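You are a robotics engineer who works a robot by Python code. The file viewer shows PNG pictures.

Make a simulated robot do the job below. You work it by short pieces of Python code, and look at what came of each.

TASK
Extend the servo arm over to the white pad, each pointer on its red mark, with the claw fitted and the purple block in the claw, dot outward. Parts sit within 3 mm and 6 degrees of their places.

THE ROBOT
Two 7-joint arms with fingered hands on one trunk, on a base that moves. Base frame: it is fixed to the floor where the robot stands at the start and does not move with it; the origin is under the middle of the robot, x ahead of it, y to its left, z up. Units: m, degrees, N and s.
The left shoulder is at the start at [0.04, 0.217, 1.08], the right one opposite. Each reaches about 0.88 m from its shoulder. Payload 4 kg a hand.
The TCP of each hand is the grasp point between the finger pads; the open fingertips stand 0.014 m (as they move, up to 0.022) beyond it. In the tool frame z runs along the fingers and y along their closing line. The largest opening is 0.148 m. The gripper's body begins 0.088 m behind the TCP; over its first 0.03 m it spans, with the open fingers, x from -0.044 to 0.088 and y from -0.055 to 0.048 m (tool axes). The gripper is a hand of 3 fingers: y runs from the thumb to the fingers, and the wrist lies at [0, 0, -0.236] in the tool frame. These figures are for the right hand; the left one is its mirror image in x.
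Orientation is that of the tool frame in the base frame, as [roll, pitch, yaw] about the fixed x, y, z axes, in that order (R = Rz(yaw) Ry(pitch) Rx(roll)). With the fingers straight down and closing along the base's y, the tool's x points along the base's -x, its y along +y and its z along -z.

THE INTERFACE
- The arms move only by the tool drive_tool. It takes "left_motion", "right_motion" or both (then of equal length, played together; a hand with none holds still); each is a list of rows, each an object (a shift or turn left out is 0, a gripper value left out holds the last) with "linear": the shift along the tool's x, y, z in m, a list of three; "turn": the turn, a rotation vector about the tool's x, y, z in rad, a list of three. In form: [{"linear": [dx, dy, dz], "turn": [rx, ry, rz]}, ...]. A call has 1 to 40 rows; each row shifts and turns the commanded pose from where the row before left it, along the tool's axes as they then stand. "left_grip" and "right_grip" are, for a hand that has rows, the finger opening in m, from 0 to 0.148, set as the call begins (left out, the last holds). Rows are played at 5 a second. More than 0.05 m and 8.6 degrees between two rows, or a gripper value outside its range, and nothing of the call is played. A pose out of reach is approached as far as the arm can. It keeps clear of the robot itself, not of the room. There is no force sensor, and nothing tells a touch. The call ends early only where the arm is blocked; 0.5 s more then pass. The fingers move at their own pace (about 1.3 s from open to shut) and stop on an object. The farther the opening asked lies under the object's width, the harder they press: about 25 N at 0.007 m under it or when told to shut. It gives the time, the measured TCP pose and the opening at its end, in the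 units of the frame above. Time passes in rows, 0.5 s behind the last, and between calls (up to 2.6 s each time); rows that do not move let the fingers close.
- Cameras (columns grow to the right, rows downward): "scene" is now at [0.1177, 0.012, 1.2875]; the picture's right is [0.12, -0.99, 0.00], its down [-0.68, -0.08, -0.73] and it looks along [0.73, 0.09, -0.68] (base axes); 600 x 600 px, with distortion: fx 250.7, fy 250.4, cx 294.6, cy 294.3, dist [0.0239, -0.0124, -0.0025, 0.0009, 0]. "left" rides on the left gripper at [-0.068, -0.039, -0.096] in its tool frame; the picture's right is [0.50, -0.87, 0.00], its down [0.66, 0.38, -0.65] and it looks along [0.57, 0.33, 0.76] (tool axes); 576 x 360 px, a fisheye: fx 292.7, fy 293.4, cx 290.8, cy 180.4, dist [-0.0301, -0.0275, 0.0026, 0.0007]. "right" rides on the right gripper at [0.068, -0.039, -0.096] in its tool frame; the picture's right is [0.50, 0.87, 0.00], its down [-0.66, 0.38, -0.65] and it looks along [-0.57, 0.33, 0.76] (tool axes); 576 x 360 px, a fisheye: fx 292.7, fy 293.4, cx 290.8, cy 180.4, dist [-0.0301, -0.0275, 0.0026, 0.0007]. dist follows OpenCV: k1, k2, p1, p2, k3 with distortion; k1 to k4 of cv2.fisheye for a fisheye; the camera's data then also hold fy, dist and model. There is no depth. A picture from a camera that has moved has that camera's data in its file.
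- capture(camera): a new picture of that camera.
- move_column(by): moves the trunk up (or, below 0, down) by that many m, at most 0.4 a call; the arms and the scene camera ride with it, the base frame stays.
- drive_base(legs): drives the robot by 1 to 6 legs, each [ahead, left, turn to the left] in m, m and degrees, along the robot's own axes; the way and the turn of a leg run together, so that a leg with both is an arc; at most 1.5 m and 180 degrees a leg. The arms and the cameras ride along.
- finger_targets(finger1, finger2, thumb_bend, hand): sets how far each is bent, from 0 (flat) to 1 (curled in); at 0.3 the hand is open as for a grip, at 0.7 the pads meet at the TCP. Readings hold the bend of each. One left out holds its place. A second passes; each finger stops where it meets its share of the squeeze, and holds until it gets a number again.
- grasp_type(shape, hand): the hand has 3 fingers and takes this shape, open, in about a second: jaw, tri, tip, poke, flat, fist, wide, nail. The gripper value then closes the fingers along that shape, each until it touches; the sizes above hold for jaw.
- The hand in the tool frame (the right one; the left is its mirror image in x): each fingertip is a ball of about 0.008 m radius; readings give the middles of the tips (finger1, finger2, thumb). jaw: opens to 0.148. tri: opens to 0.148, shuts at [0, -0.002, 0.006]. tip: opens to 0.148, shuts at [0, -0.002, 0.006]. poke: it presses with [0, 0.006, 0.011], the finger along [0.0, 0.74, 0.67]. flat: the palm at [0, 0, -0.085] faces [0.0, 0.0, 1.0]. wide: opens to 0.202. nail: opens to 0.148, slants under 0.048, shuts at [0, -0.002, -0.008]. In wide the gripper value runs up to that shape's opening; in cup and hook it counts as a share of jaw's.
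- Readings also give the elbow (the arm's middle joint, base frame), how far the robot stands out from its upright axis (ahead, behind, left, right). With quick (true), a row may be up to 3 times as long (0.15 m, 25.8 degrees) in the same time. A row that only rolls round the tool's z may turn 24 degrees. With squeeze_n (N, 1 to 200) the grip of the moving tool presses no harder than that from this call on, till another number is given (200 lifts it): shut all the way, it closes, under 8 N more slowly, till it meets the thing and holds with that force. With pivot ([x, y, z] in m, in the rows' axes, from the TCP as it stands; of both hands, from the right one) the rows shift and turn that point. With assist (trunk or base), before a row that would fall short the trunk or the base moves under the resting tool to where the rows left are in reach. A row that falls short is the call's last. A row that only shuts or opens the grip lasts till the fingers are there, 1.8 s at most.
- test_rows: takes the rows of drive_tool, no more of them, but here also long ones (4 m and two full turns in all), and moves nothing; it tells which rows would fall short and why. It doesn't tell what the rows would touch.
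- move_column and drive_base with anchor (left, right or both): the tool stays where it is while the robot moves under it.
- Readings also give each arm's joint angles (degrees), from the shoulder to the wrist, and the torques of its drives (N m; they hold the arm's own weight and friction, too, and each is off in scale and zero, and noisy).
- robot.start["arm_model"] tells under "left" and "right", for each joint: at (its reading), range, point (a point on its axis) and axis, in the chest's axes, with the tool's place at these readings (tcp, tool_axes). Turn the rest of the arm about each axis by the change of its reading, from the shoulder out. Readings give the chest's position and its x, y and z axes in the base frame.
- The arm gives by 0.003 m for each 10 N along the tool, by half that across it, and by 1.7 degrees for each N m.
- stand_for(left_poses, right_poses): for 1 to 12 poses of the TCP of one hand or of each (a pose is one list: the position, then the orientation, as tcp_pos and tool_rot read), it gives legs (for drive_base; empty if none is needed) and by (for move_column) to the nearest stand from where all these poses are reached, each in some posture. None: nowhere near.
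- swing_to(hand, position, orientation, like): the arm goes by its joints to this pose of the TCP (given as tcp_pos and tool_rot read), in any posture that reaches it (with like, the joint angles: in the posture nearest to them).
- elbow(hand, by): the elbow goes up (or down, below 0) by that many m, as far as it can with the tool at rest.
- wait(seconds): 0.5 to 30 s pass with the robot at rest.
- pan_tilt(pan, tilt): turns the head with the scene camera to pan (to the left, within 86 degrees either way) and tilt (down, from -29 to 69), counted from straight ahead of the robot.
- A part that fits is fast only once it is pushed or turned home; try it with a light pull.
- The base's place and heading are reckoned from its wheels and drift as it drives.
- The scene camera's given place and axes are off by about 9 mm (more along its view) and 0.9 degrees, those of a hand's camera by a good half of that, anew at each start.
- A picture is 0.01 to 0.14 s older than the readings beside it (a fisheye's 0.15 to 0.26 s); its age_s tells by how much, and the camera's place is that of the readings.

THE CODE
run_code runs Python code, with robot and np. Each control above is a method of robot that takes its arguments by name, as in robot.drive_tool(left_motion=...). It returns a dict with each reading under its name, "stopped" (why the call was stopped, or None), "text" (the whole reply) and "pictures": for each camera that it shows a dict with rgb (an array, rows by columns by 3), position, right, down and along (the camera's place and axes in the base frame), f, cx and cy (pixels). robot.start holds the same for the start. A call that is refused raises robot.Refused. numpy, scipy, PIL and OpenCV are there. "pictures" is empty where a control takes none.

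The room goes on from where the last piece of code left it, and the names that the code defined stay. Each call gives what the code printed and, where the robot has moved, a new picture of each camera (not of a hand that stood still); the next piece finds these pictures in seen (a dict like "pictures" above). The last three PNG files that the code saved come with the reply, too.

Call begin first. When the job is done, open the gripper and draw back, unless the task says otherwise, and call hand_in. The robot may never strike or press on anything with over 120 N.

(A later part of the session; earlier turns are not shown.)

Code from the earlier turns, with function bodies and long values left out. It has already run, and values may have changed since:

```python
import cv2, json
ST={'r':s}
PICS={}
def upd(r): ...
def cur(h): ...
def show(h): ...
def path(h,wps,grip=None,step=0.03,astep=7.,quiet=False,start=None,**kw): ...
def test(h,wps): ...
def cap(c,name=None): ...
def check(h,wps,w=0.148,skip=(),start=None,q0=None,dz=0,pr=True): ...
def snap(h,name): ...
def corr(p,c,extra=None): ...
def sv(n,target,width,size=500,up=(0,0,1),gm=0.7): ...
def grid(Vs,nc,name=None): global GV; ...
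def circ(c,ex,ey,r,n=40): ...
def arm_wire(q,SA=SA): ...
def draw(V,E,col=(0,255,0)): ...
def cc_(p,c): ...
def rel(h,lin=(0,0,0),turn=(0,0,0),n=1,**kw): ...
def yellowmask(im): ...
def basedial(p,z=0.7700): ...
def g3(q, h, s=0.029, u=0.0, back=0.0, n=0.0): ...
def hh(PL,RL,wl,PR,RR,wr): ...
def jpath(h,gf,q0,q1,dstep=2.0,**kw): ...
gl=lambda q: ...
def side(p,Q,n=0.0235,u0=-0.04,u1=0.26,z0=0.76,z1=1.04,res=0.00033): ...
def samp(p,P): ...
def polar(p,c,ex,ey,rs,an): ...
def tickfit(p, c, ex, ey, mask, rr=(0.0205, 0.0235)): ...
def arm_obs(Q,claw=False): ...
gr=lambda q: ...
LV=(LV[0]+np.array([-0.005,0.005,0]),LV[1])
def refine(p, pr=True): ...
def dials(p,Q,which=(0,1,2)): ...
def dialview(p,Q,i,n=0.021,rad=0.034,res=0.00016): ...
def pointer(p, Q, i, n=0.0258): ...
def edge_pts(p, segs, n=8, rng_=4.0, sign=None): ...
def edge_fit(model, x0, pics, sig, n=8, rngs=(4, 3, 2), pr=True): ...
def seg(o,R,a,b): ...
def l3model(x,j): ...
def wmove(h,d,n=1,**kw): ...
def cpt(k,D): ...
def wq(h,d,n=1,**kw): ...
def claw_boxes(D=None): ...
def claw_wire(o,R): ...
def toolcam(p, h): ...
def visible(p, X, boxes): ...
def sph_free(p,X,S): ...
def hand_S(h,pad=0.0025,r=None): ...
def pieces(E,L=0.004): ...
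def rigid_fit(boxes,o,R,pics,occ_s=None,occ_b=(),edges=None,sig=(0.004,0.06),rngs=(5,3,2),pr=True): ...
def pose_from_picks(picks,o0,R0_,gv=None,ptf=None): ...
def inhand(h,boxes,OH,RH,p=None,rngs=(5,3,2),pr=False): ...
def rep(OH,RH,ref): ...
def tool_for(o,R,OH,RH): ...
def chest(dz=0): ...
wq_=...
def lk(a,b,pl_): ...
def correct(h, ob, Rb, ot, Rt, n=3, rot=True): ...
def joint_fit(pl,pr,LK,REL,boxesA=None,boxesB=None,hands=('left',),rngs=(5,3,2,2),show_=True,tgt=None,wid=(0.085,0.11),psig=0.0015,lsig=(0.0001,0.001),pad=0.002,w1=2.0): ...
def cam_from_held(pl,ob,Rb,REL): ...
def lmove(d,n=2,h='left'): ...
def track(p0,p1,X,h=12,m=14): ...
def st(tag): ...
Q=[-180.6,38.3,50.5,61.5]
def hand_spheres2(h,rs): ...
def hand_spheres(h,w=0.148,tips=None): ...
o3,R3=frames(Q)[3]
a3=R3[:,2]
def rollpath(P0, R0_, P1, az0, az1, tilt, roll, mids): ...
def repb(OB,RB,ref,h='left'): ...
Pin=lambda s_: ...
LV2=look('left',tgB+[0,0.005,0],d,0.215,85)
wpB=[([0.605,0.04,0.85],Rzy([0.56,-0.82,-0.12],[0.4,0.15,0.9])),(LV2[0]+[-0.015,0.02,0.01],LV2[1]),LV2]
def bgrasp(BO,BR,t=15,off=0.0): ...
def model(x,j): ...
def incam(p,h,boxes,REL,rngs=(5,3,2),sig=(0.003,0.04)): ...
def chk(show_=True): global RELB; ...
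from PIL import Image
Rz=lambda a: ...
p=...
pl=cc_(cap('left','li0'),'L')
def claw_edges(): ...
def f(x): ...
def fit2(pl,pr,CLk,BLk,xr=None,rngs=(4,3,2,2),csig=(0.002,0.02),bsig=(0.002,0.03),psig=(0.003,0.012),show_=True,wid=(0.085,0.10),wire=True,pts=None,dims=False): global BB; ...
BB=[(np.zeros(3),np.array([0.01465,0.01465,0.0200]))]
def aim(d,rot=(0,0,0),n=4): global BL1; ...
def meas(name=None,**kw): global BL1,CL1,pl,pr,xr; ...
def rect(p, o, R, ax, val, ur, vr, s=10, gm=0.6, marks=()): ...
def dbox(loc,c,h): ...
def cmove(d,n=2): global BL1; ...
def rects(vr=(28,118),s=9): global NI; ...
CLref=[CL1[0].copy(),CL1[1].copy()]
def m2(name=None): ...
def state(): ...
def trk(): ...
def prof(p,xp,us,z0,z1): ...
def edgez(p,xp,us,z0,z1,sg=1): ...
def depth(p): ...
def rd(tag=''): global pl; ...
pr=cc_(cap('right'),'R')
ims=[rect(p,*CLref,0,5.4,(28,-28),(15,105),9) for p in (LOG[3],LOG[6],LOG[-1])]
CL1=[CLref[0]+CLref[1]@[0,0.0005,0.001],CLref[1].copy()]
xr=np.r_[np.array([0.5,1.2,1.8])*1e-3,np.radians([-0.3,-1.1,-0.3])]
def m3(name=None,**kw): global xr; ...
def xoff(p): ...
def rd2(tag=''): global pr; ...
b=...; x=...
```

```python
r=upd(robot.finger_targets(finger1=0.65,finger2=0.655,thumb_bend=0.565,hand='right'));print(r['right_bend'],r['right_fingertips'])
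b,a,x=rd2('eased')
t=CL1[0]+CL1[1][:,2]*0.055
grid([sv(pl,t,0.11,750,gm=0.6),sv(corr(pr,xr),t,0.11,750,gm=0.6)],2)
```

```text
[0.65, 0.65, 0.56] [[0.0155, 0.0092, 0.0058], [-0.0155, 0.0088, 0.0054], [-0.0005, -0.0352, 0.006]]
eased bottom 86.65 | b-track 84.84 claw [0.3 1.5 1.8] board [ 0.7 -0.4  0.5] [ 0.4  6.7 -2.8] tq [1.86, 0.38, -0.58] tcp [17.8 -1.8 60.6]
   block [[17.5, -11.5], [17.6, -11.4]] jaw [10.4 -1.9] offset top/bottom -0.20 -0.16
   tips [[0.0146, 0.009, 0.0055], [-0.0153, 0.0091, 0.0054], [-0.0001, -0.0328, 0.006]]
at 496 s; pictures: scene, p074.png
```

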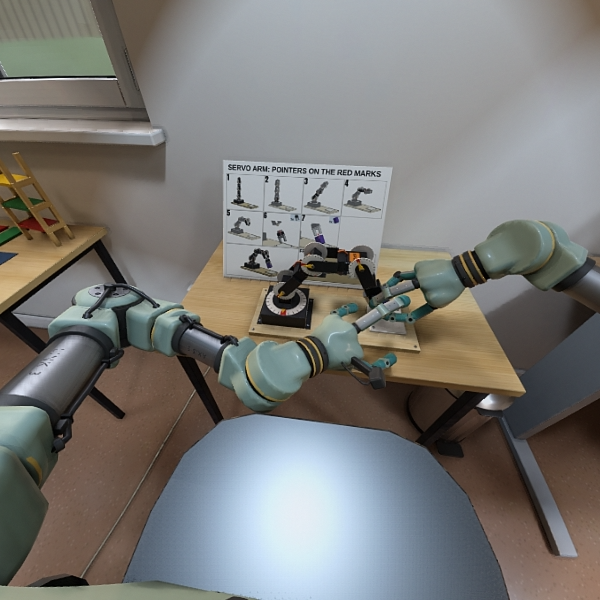

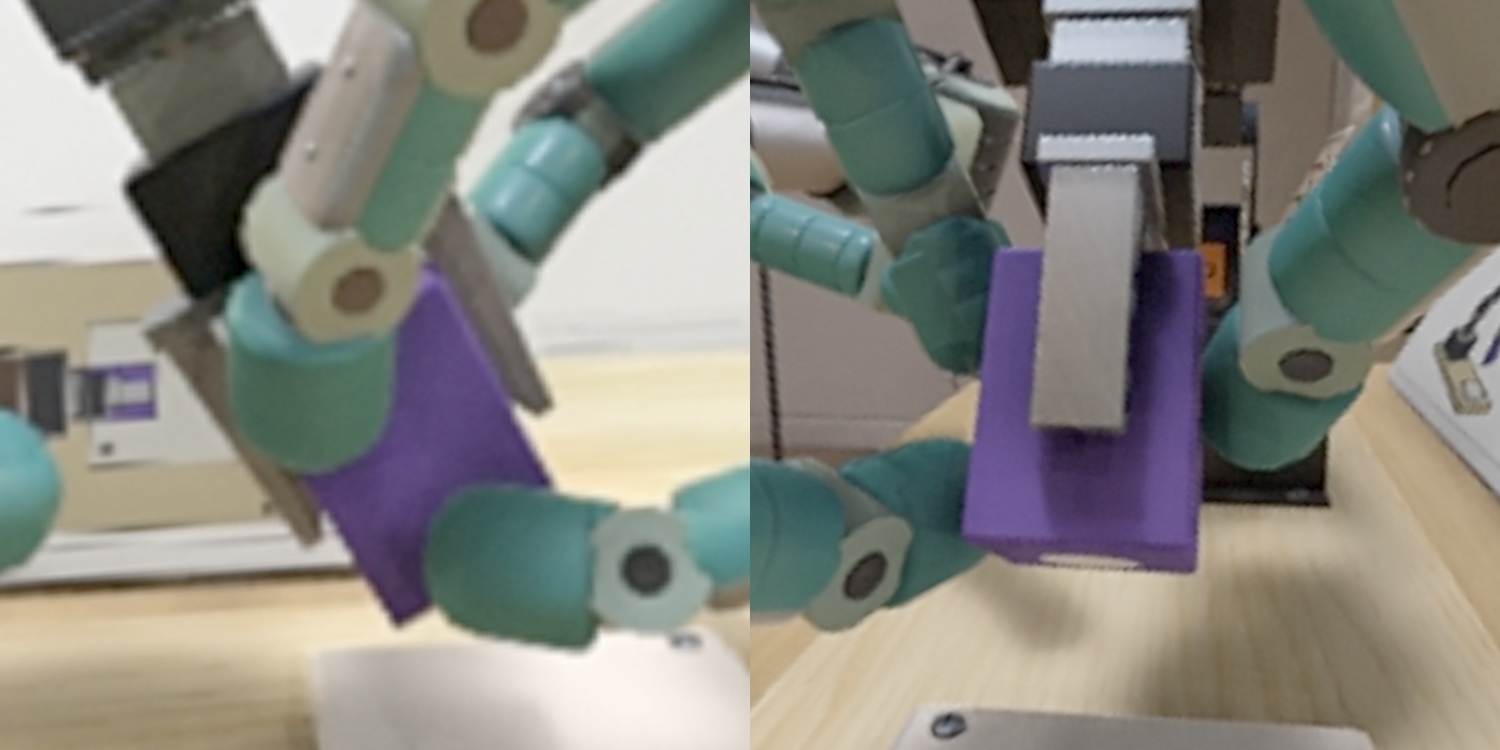

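```python
r=upd(robot.finger_targets(finger1=0.625,finger2=0.625,thumb_bend=0.48,hand='right'));print(r['right_bend'],r['right_fingertips'])
b,a,x=rd2('open')
grid([sv(pl,t,0.11,750,gm=0.6),sv(corr(pr,xr),t,0.11,750,gm=0.6)],2)
```

```text
[0.62, 0.62, 0.48] [[0.0194, 0.0116, 0.0061], [-0.0197, 0.0124, 0.0049], [0.0003, -0.0492, 0.0057]]
open bottom 85.81 | b-track 84.08 claw [0.2 1.2 1.7] board [ 0.7 -0.4  0.5] [ 0.4  6.8 -2.8] tq [1.66, 0.39, -0.44] tcp [17.7 -2.3 60.4]
   block [[15.4, -13.5], [15.2, -13.3]] jaw [ 8. -4.] offset top/bottom -0.03 -0.06
   tips [[0.0194, 0.0116, 0.0061], [-0.0197, 0.0124, 0.0049], [0.0003, -0.0492, 0.0057]]
at 498 s; pictures: scene, right, p075.png
```

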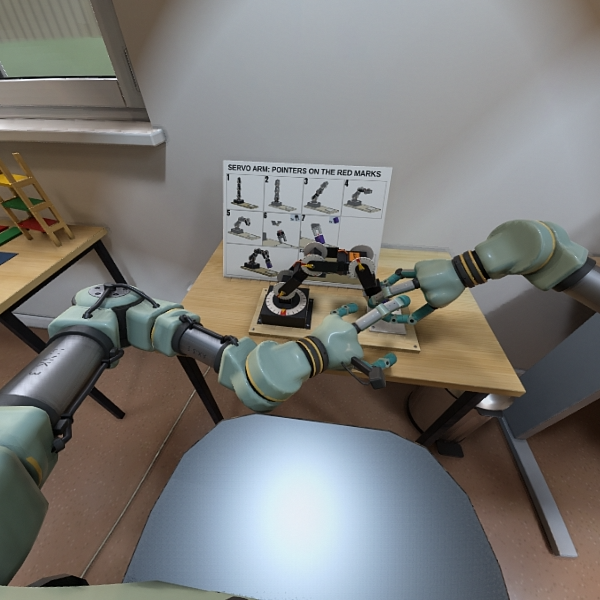

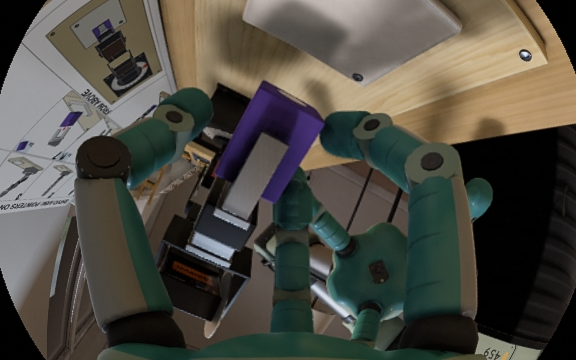

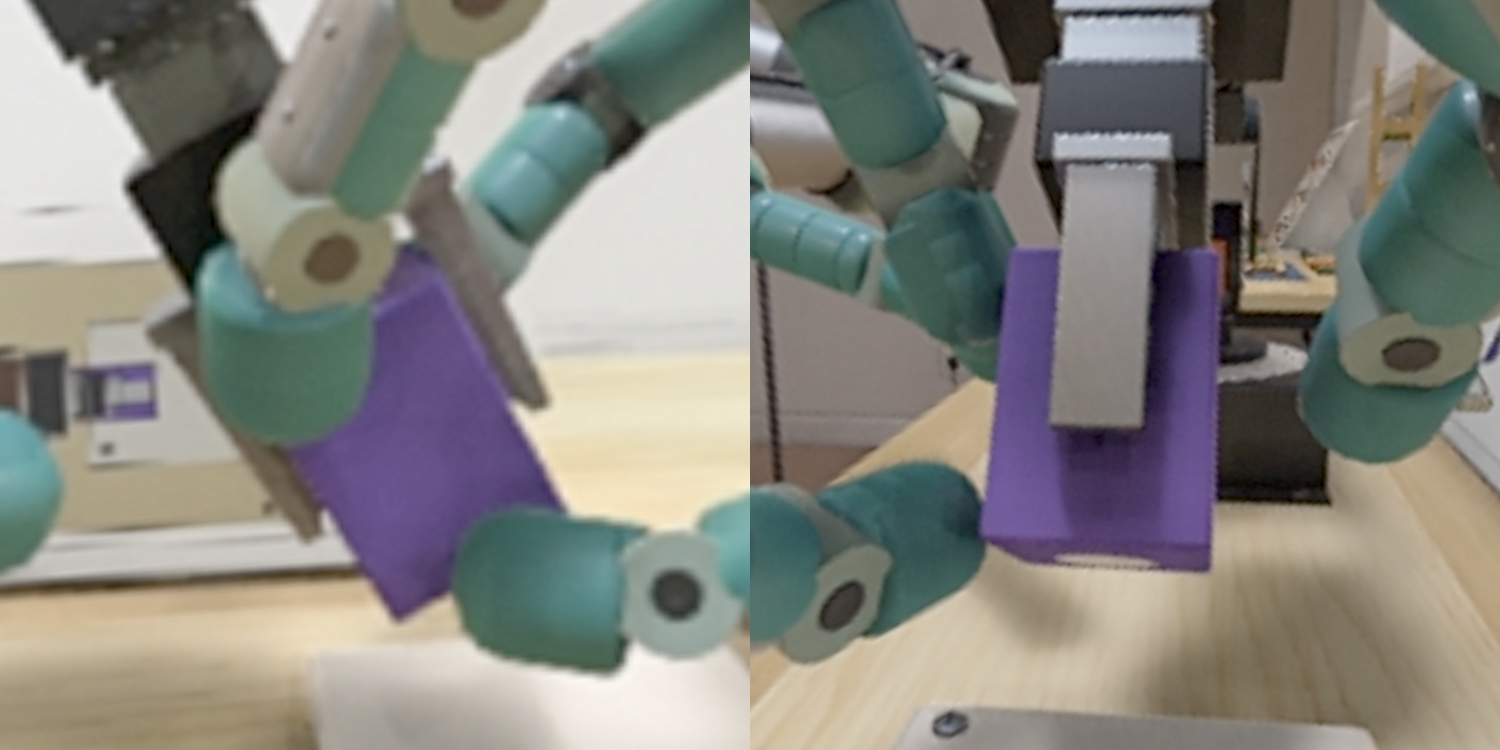

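```python
rel('right',lin=(0,0.004,0),n=2)
S=hand_S('right',0.001);P,R=cur('right');bl=[(np.array([0,0,0.0622]),BB[0][1])]
for s in (0,0.01,0.02,0.04,0.08):
    loc=(S[:,:3]-R.apply([0,0,s])-CL1[0])@CL1[1]
    print(s,[round(float((dbox(loc,c,h)-S[:,3]).min()*1e3),1) for c,h in claw_boxes()+bl],hh(*cur('left'),0.12,P-R.apply([0,0,s]),R,(0.023,0.023,0.05)))
rel('right',lin=(0,0,-0.03),n=6);rel('right',lin=(0,0,-0.05),n=4)
b,a=rd('free');pr=cc_(cap('right','rfree'),'R');PICS['lfree']=cap('left')
grid([sv(pl,t,0.11,750,gm=0.6),sv(pr,t,0.13,750,gm=0.6)],2)
```

```text
right [0.6868, -0.1197, 0.8014] [-175.1, 45.3, -91.6] w 0.0482 J [73.2, 49.5, -67.5, 102.8, -95.0, 74.0, 29.7] el [0.4581, -0.4734, 0.916]
0 [25.9, 15.3, 17.6, 17.9, 15.7, 19.1, 4.0] 0.019
0.01 [25.4, 14.9, 17.7, 17.8, 12.5, 23.9, 3.0] 0.017
0.02 [25.7, 14.8, 18.1, 18.8, 11.3, 30.3, 4.0] 0.014
0.04 [29.7, 19.9, 19.6, 29.1, 17.5, 46.1, 18.4] 0.015
0.08 [57.0, 51.5, 47.1, 62.0, 50.2, 82.5, 54.3] 0.034
right [0.6841, -0.1414, 0.8216] [-175.2, 45.2, -91.8] w 0.0482 J [75.1, 52.0, -66.5, 102.5, -92.8, 77.1, 27.1] el [0.4507, -0.4876, 0.9284]
right [0.6806, -0.1767, 0.8571] [-175.2, 45.2, -91.8] w 0.0482 J [78.7, 55.8, -65.1, 101.2, -89.6, 83.0, 22.3] el [0.4409, -0.5036, 0.947]
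free bottom 85.95 | b-track 84.30 claw [0.2 1.2 1.6] board [ 0.7 -0.4  0.5] [ 0.4  6.8 -2.8] tq [1.04, 0.43, -0.36] tcp [ 27.  -79.5  41.6]
at 502 s; pictures: scene, right, p076.png
```

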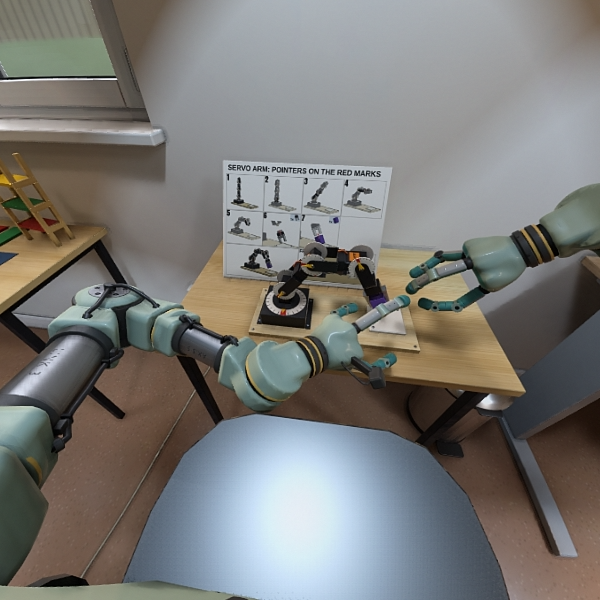

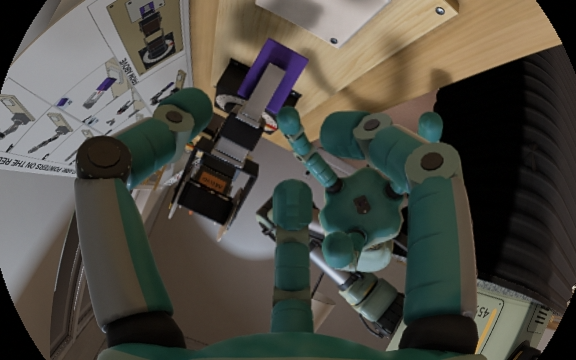

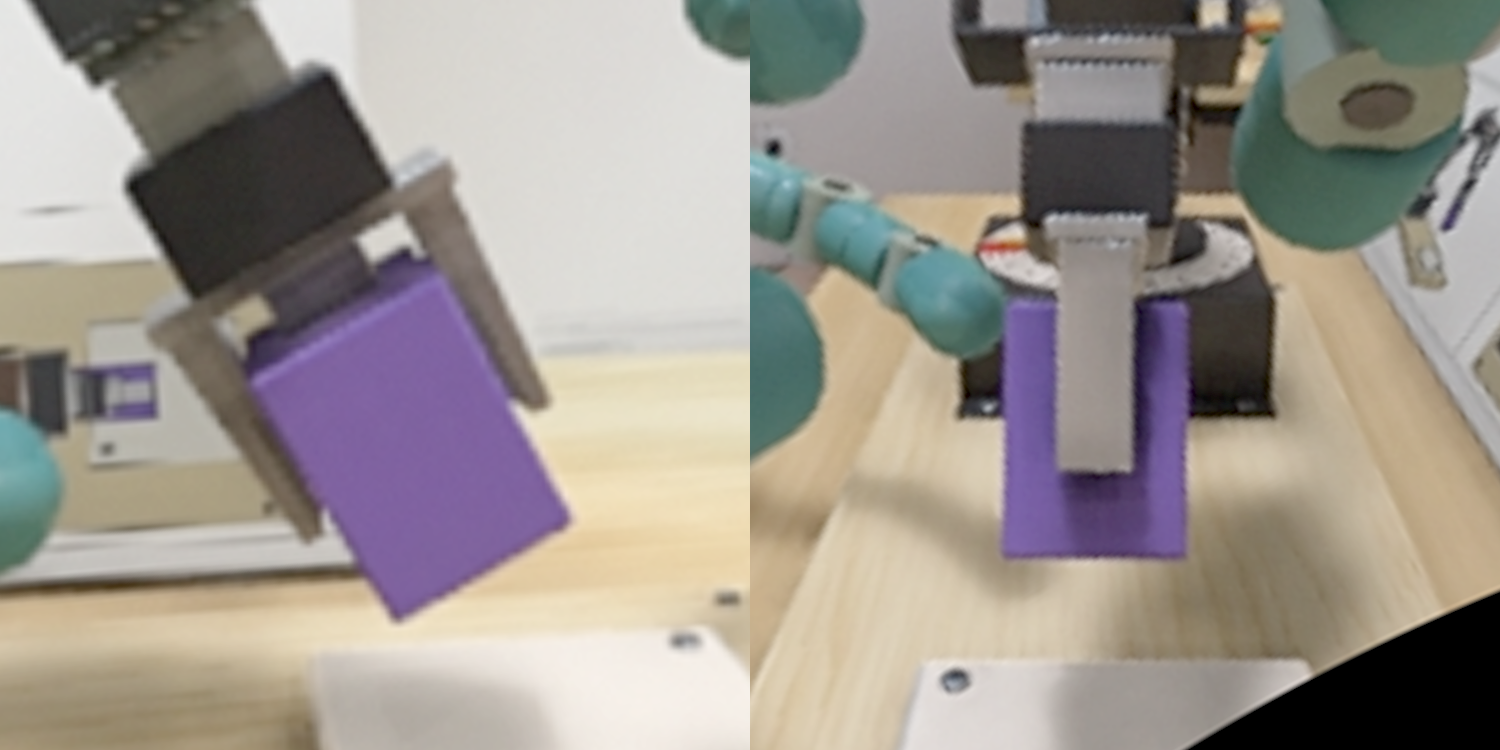

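```python
CL1=[CLref[0]+CLref[1]@[0.001,0.001,0.0016],CLref[1].copy()];BL1=[CL1[0]+CL1[1]@[0,0,0.0622],CL1[1].copy()]
xr=np.zeros(6);CL1,BL1,xr=fit2(pl,pr,CL1,BL1,xr=xr,csig=(0.002,0.01),bsig=(0.002,0.01),rngs=(4,3,2,2),wid=(0.10,0.12),dims=True)
P,R=cur('right');wp=[(P+[0,-0.06,0.03],R),([0.64,-0.31,0.92],R)]
check('right',wp,w=(0.023,0.023,0.05));r=path('right',wp,step=0.015)
print(LV,LV2);print([(np.round(p,3),R.as_euler('xyz',degrees=True).round(0)) for p,R in wpB]);print([(np.round(p,3),R.as_euler('xyz',degrees=True).round(0)) for p,R in wq_])
```

```text
block in claw mm [ 0.8 -0.4 62.3] top [ 1.  -0.4 42.3] deg [-0.  -0.6 -0.5] | claw moved [1.7 0.3 0.3] [-0.9  0.7  0.2] | cam [-1.  -3.3  9.8] [-0.36  0.31 -0.19] [280, 145]
size [27.03 29.14 41.23]
0 [ 0.68  -0.237  0.887] clear ('l3', 0.059) ikerr 0.0000 q [ 85.  60. -69.  94. -85.  90.  11.] m 50
1 [ 0.64 -0.31  0.92] clear ('l3', 0.125) ikerr 0.0000 q [ 92.  70. -72.  93. -82. 100.   0.] m 51
right [0.6405, -0.3102, 0.9197] [-175.2, 45.1, -91.6] w 0.0482 J [85.8, 69.6, -63.7, 93.5, -85.1, 102.8, 1.1] el [0.3629, -0.5472, 0.9832]
(array([0.5758, 0.0705, 0.8872]), Rotation.from_matrix(array([[ 0.6741,  0.5184,  0.5262],
                            [ 0.5293,  0.1578, -0.8336],
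                            [-0.5152,  0.8404, -0.168 ]]))) (array([ 0.6232, -0.1024,  0.8139]), Rotation.from_matrix(array([[ 0.4688,  0.6117,  0.6372],
                            [ 0.5517,  0.3606, -0.752 ],
                            [-0.6898,  0.7041, -0.1684]])))
[(array([0.605, 0.04 , 0.85 ]), array([98., 24., 37.])), (array([ 0.608, -0.082,  0.824]), array([103.,  44.,  50.])), (array([ 0.623, -0.102,  0.814]), array([103.,  44.,  50.]))]
[(array([0.66, 0.22, 0.88]), array([-148.,  -38., -109.])), (array([0.64, 0.16, 0.87]), array([101.,  31.,  38.])), (array([0.632, 0.04 , 0.85 ]), array([96., 24., 39.])), (array([ 0.637, -0.09 ,  0.83 ]), array([93., 23., 54.])), (array([ 0.656, -0.11 ,  0.811]), array([90., 30., 89.])), (array([ 0.706, -0.11 ,  0.811]), array([90., 30., 89.]))]
at 505 s; pictures: scene, right, p077.png
```

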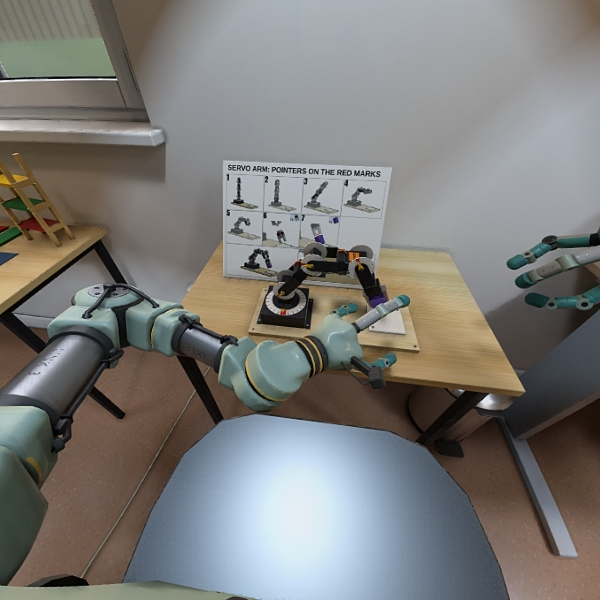

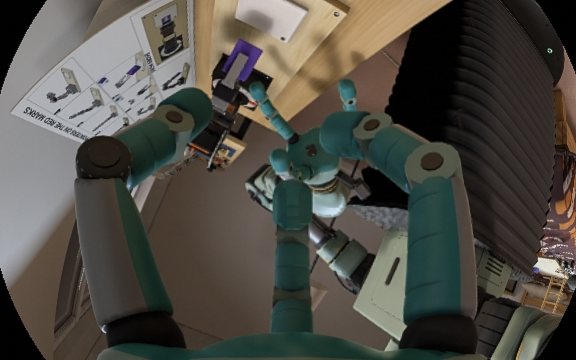

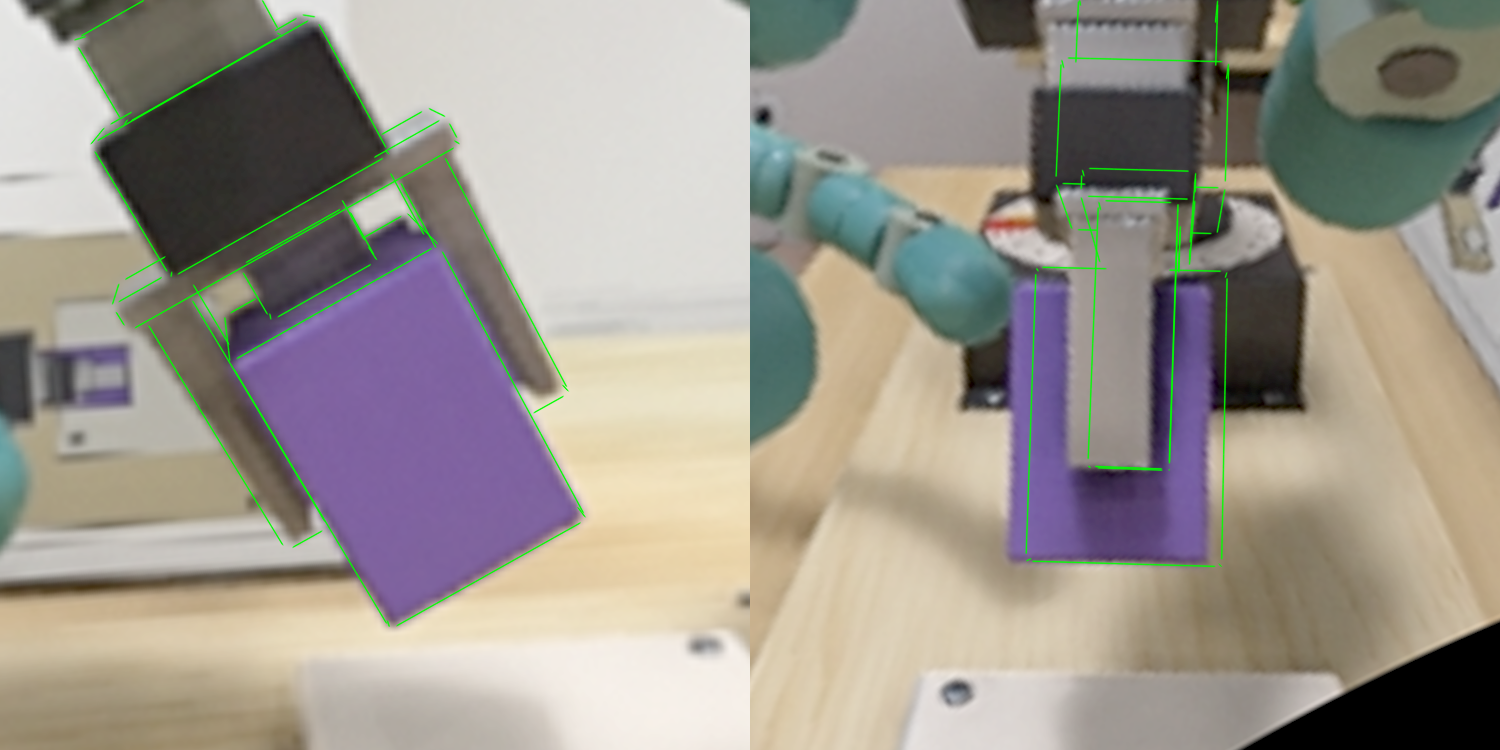

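```python
P,R=cur('left')
wp=[(P+[-0.03,0.01,0.012],R),(P+[-0.05,0.06,0.04],R),(LV[0],LV[1])]
check('left',wp,w=0.12);test('left',wp)
```

```text
0 [ 0.592 -0.093  0.829] clear ('l3', 0.023) ikerr 0.0000 q [ 50.  25. -73. 140.  20. -73. 120.] m 4
1 [ 0.572 -0.043  0.857] clear ('l3', 0.047) ikerr 0.0582 q [ 40.  28. -56. 143.  35. -79. 108.] m 1
2 [0.576 0.07  0.887] clear ('l1', 0.042) ikerr 0.0691 q [ 41.  60. -45. 143.  54. -39.  74.] m 1
left hand would fall short: row 2, 3 (row 2: joint 4 at its end (1 is at the shoulder); short by 0.04 m and 0.0 degrees; the last pose is in reach with the trunk moved by 0.1 m; with assist the robot looks for a place from which the rows are in reach)
left fingertips at the last pose, as now bent (base frame): [[0.555, 0.04, 0.944], [0.635, 0.103, 0.883], [0.542, 0.055, 0.828]]
at 505 s; pictures: scene
```

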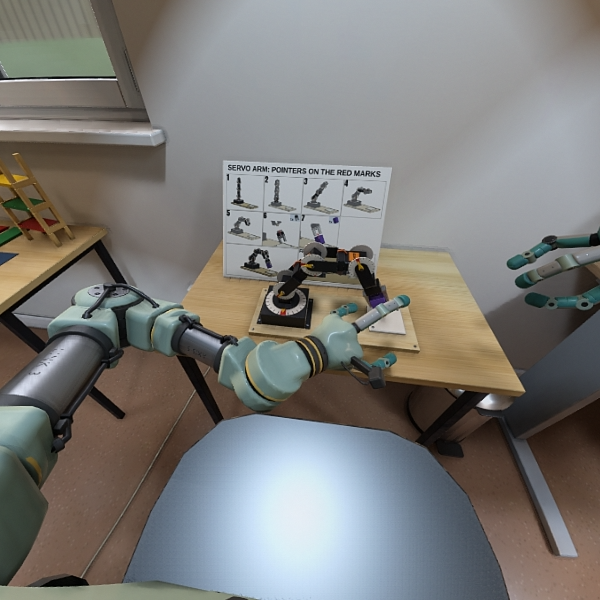

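```python
r=upd(robot.pan_tilt(pan=-65,tilt=40));a=r['pictures']['scene']['rgb']
r=upd(robot.pan_tilt(pan=65,tilt=40));b=r['pictures']['scene']['rgb']
r=upd(robot.pan_tilt(pan=5,tilt=42))
Image.fromarray(np.hstack([b,a])).resize((1600,800),Image.LANCZOS).save('sides.png')
print(ST['r']['text'])
```

```text
Traceback (most recent call last):
  File "code147", line 1, in <module>
    r=upd(robot.pan_tilt(pan=-65,tilt=40));a=r['pictures']['scene']['rgb']
                                             ~~~~~~~~~~~~~^^^^^^^^^
KeyError: 'scene'
at 506 s; pictures: scene
```

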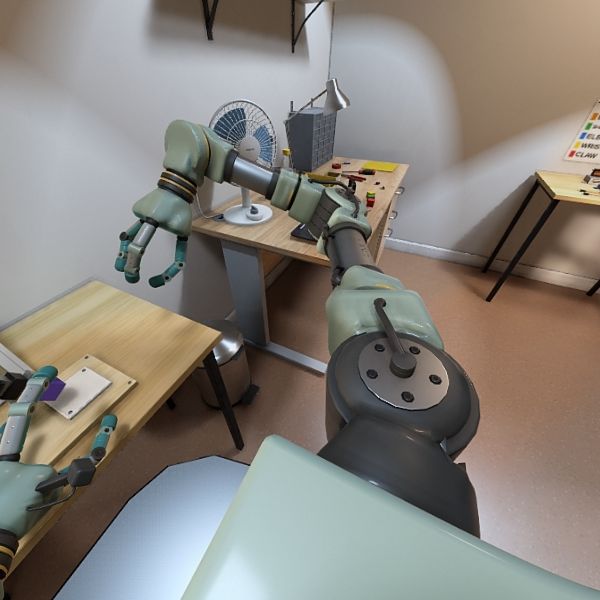

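```python
r=upd(robot.pan_tilt(pan=70,tilt=45));print(ST['r']['text'])
```

```text
time_s: 508.9
left_tcp_pos: [0.6225, -0.1029, 0.8173]
left_tool_rot: [103.5, 43.7, 49.7]
left_width: 0.1191
left_shape: jaw
left_bend: [0.38, 0.38, 0.39]
left_fingertips: [[-0.0594, 0.034, 0.0069], [0.0593, 0.0333, 0.0061], [0.0003, -0.0672, 0.0059]]
left_joint angles: [71.8, 25.4, -98.5, 133.7, 7.3, -70.8, 148.6]
left_joint torques: [15.79, -0.96, 6.06, 2.15, -0.92, -0.1, 0.29]
left_elbow: [0.5352, 0.3438, 0.8699]
right_tcp_pos: [0.6391, -0.3096, 0.9204]
right_tool_rot: [-175.2, 45.2, -91.5]
right_width: 0.0482
right_shape: fingers
right_bend: [0.62, 0.62, 0.48]
right_fingertips: [[0.0194, 0.0116, 0.0061], [-0.0197, 0.0124, 0.0049], [0.0003, -0.0492, 0.0057]]
right_joint angles: [85.7, 69.7, -63.7, 93.6, -85.1, 102.8, 1.1]
right_joint torques: [11.45, 0.98, 4.93, 0.87, 0.61, -0.11, -0.03]
right_elbow: [0.3638, -0.5514, 0.9848]
trunk travel left (down, up): [-0.148, 0.358]
robot x, y, heading: [0.1701, 0.0, -0.1]
stands out: [0.544, 0.276, 0.411, 0.62]
chest position: [0.1731, -0.0026, 0.9802]
chest axes: [[1.0, 0.0011, -0.0039], [-0.0011, 1.0, 0.0015], [0.0039, -0.0015, 1.0]]
head pan, tilt: [70.0, 45.0]
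at 509 s; pictures: scene
```

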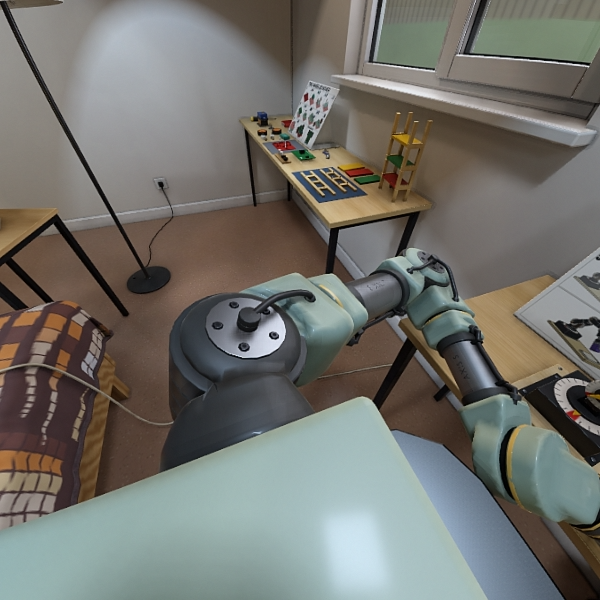

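```python
r=upd(robot.pan_tilt(pan=0,tilt=42))
r=upd(robot.drive_base(legs=[[-0.10,0,0]]));show('left');show('right');print(r['robot x, y, heading'] if 'robot x, y, heading' in r else '')
P,R=cur('left');wp=[(P+[0.01,0.05,0.035],R),(LV[0],LV[1])]
check('left',wp,w=0.148);test('left',wp)
```

```text
left [0.5225, -0.1035, 0.8167] [103.7, 43.7, 49.7] w 0.1191 J [71.9, 25.4, -98.4, 133.7, 7.6, -70.7, 148.5] el [0.4363, 0.344, 0.8718]
right [0.5425, -0.3101, 0.9208] [-175.2, 45.1, -91.7] w 0.0482 J [85.7, 69.6, -63.8, 93.6, -85.1, 102.8, 1.1] el [0.2639, -0.5482, 0.9843]
[0.0735, 0.0007, 0.0]
0 [ 0.532 -0.053  0.852] clear ('table', 0.075) ikerr 0.0000 q [ 52.  32. -66. 137.  28. -64. 114.] m 7
1 [0.576 0.07  0.887] clear ('l1', 0.039) ikerr 0.0000 q [ 65.  58. -70. 127.  57. -21.  64.] m 17
every row is in reach
left fingertips at the last pose, as now bent (base frame): [[0.557, 0.04, 0.945], [0.636, 0.102, 0.884], [0.544, 0.055, 0.829]]
at 513 s; pictures: scene, right, left
```

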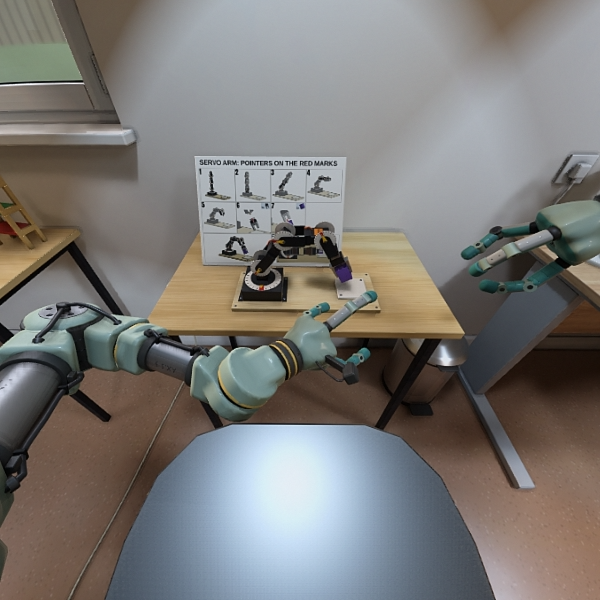

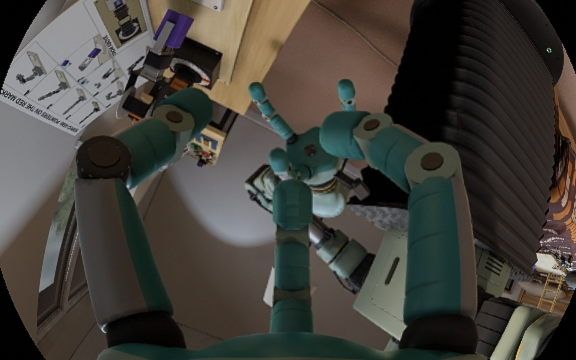

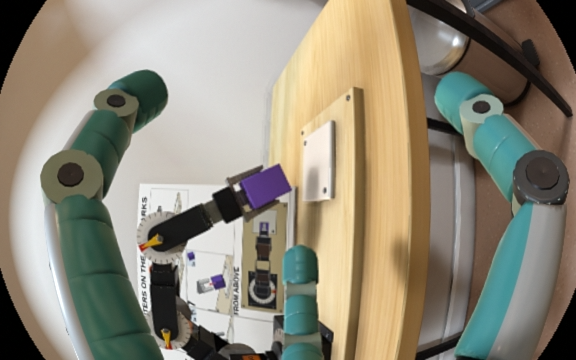

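```python
r=path('left',wp,step=0.015,astep=5,grip=0.148)
p=refine(cc_(snap('left','fin0'),'L'))
dials(p,Q)
ims=[dialview(p,Q,i) for i in range(3)]
Image.fromarray(np.hstack(ims)).save('dials.png')
grid([sv(p,[0.70,0.0,0.84],0.34,1000,gm=0.7)],1)
```

```text
left [0.577, 0.0709, 0.8858] [101.5, 31.2, 38.3] w 0.1478 J [92.6, 58.9, -103.7, 128.3, -2.6, -13.8, 126.8] el [0.324, 0.5109, 0.977]
Traceback (most recent call last):
  File "code150", line 2, in <module>
    p=refine(cc_(snap('left','fin0'),'L'))
  File "code45", line 4, in refine
    o=sheet_obs('',p);ks=[k for k in o if k in XP]
  File "code19", line 12, in sheet_obs
    for i,(x,y) in enumerate(pts):
          ^^^^^
ValueError: too many values to unpack (expected 2)
at 517 s; pictures: scene, left
```

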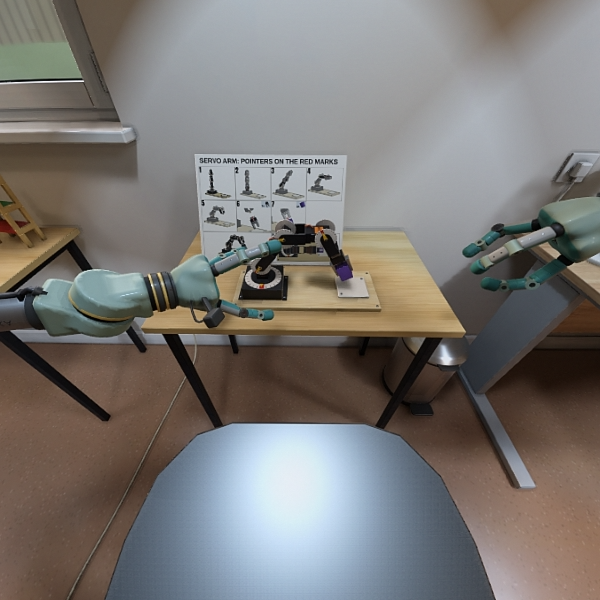

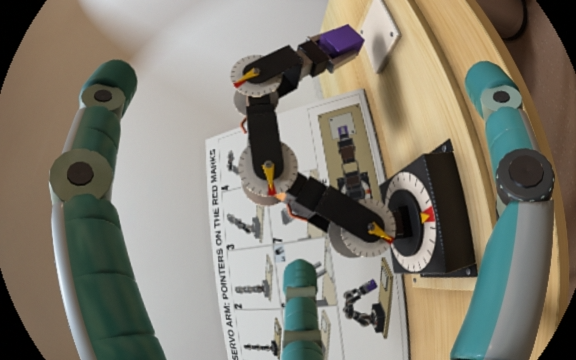

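```python
p=cc_(PICS['fin0'],'L')
dials(p,Q)
ims=[dialview(p,Q,i) for i in range(3)]+[basedial(p)]
h=max(i.shape[0] for i in ims);ims=[cv2.resize(i,(h,h)) for i in ims]
Image.fromarray(np.vstack([np.hstack(ims[:2]),np.hstack(ims[2:])])).resize((1200,1200),Image.LANCZOS).save('dials.png')
grid([sv(p,[0.70,0.0,0.83],0.36,1000,gm=0.7)],1)
```

```text
sh centre off (u,z) mm [2.1 0.9] parent angle 0.3 score 13.1
el centre off (u,z) mm [2.2 1. ] parent angle 37.9 score 11.3
wr centre off (u,z) mm [3.3 1.1] parent angle 88.8 score 9.6
base pointer 2.5448043798130953 299
at 517 s; pictures: dials.png, p078.png
```

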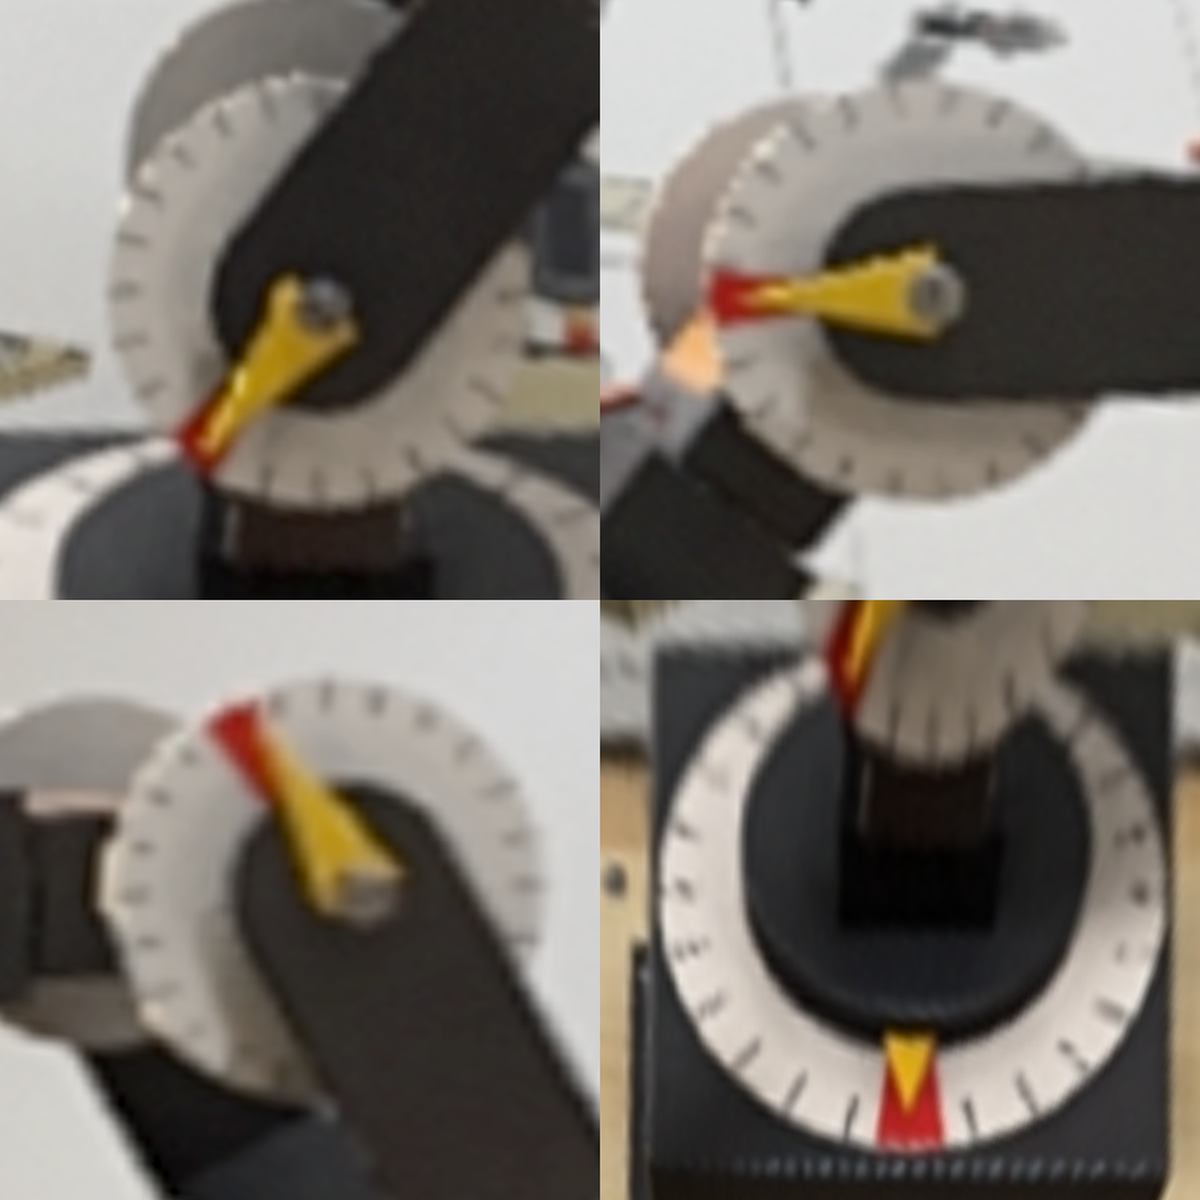

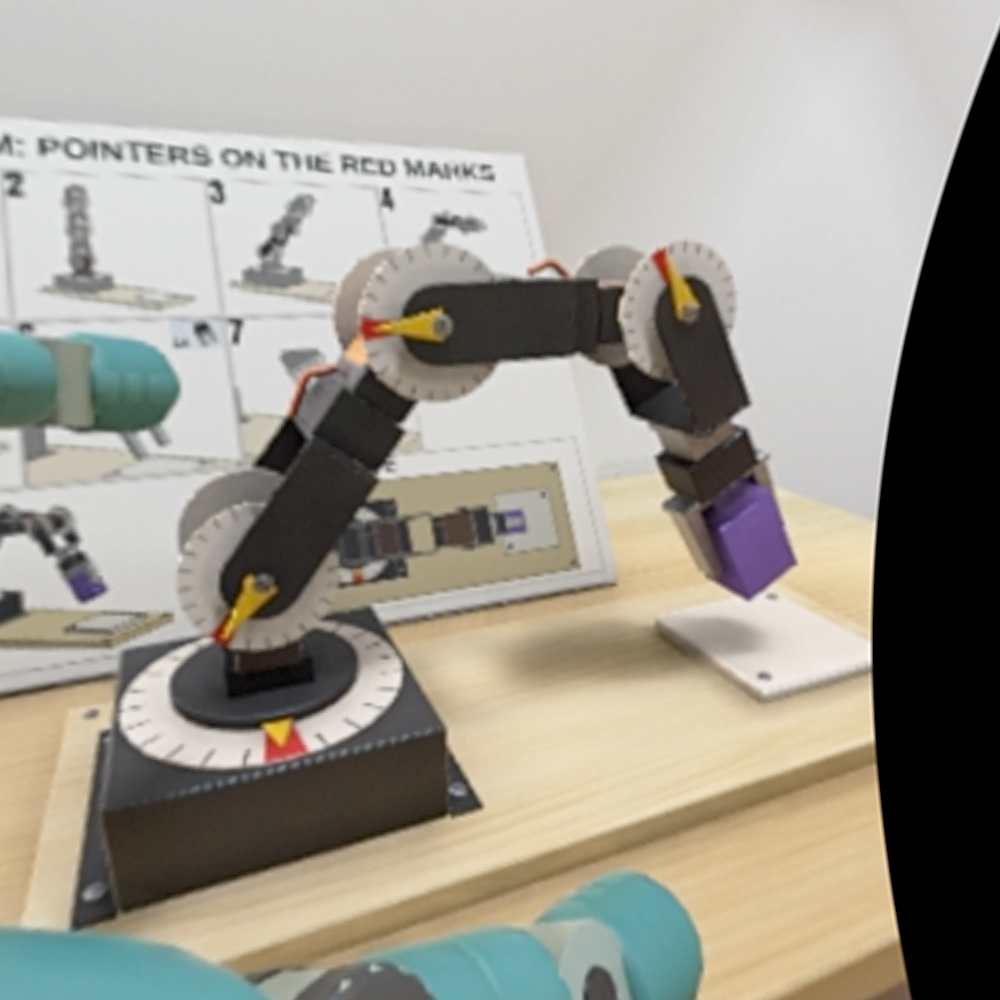

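```python
print(p['position'])
P,R=cur('left');d=np.array([0.0,-0.0655-p['position'][1],0.895-p['position'][2]]);print(d)
wp=[(P+d+[0.005,0,0],R)]
check('left',wp,w=0.148);test('left',wp);print(hh(wp[0][0],R,0.148,*cur('right'),(0.023,0.023,0.05)))
```

```text
[0.4696 0.1025 0.9076]
[ 0.     -0.168  -0.0126]
0 [ 0.582 -0.097  0.873] clear ('l3', 0.019) ikerr 0.0000 q [ 65.  29. -71. 122.  36. -45.  92.] m 22
every row is in reach
left fingertips at the last pose, as now bent (base frame): [[0.557, -0.133, 0.945], [0.653, -0.058, 0.871], [0.541, -0.116, 0.804]]
0.141
at 517 s; pictures: scene
```

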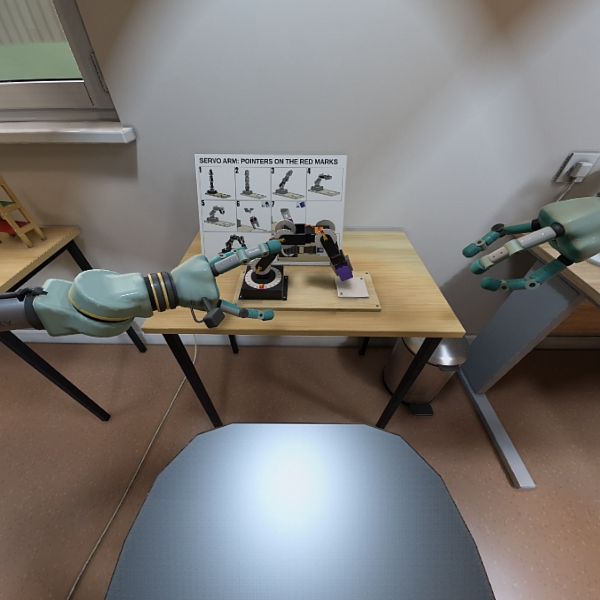

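```python
wp=[(P+[-0.02,-0.03,0],R),(P+d+[-0.02,0,0],R)]
check('left',wp,w=0.148);r=path('left',wp,step=0.015)
p=cc_(snap('left','fin1'),'L');print(p['position'])
dials(p,Q)
a=cv2.resize(dialview(p,Q,2),(750,750),interpolation=cv2.INTER_CUBIC);b=sv(p,o3+a3*0.06,0.20,750,gm=0.6)['rgb']
Image.fromarray(np.hstack([a,b])).save('wrist.png')
```

```text
0 [0.557 0.041 0.886] clear ('l1', 0.043) ikerr 0.0000 q [ 82.  56. -92. 132.  18. -23. 109.] m 12
1 [ 0.557 -0.097  0.873] clear ('l2', 0.044) ikerr 0.0000 q [ 62.  29. -70. 127.  35. -51.  94.] m 17
left [0.556, -0.0971, 0.8749] [101.5, 31.0, 38.3] w 0.1478 J [87.8, 30.5, -100.5, 128.6, 9.3, -47.4, 134.7] el [0.4417, 0.3774, 0.9602]
[ 0.4502 -0.0652  0.8964]
code41:19: RuntimeWarning: invalid value encountered in scalar divide
  k=red.argmax();w=np.abs((an2-an2[k]+180)%360-180)<16;ra=(an2[w]*red[w]).sum()/red[w].sum()
sh centre off (u,z) mm [29.  -2.1] parent angle 4.1 score 0.6
el centre off (u,z) mm [0.4 2.3] parent angle 44.2 score 2.0
wr centre off (u,z) mm [2.  2.5] parent angle 88.4 score 9.6
at 520 s; pictures: scene, left, wrist.png
```

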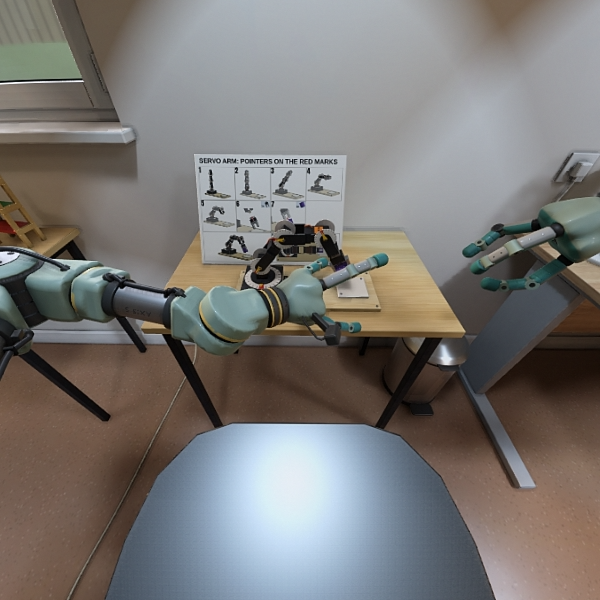

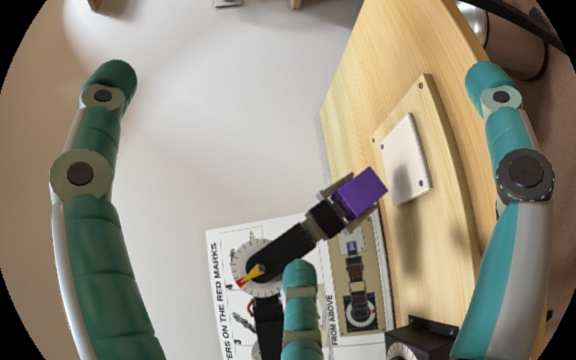

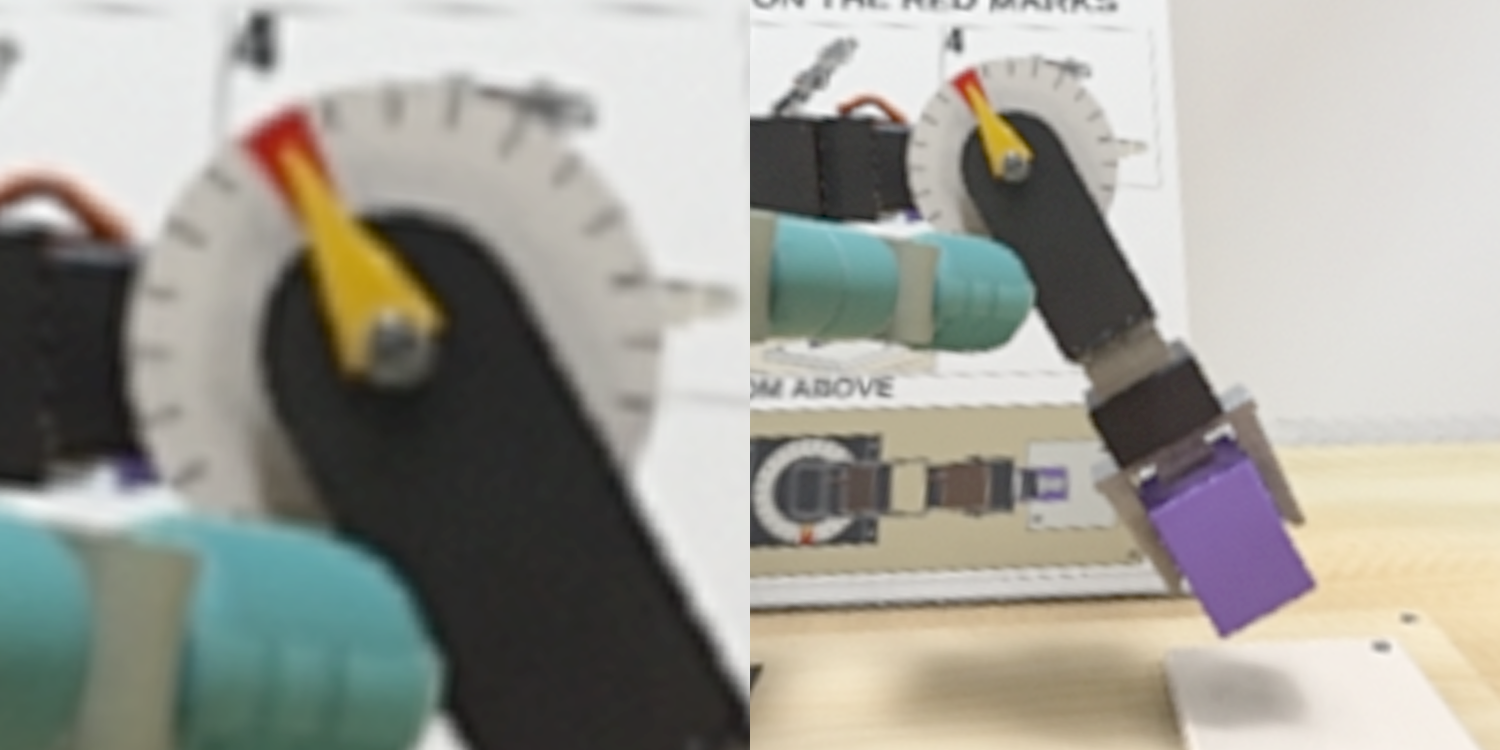

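```python
p0=p;upd(robot.wait(seconds=20));p1=cc_(cap('left'),'L')
print('block',track(p0,p1,o3+a3*0.115+[-0.015,0,0]),'claw',track(p0,p1,o3+a3*0.06),'wrist hub',track(p0,p1,o3+[-0.025,0,0]),'sheet',track(p0,p1,np.array([0.84,-0.10,0.74])))
P,R=cur('left');wp=[(P+[-0.02,0.10,0.02],R),([0.54,0.18,0.92],R),([0.54,0.26,0.93],R)]
check('left',wp,w=0.148);test('left',wp)
```

```text
block (array([0.1, 0.3, 0.1]), 0.95) claw (array([0. , 0.2, 0. ]), 1.0) wrist hub (array([-0. ,  0.1, -0. ]), 1.0) sheet (array([0. , 0. , 0.1]), 1.0)
0 [0.536 0.003 0.895] clear ('l2', 0.049) ikerr 0.0000 q [ 69.  49. -74. 137.  36. -39.  96.] m 7
1 [0.54 0.18 0.92] clear ('l1', 0.067) ikerr 0.0000 q [ 66.  78. -67. 128. 127. -18.  -0.] m 16
2 [0.54 0.26 0.93] clear ('table', 0.143) ikerr 0.0000 q [ 17.  74.  -6. 118. 140. -46.  -1.] m 24
every row is in reach
left fingertips at the last pose, as now bent (base frame): [[0.515, 0.224, 0.998], [0.611, 0.299, 0.925], [0.499, 0.241, 0.857]]
at 540 s; pictures: scene
```

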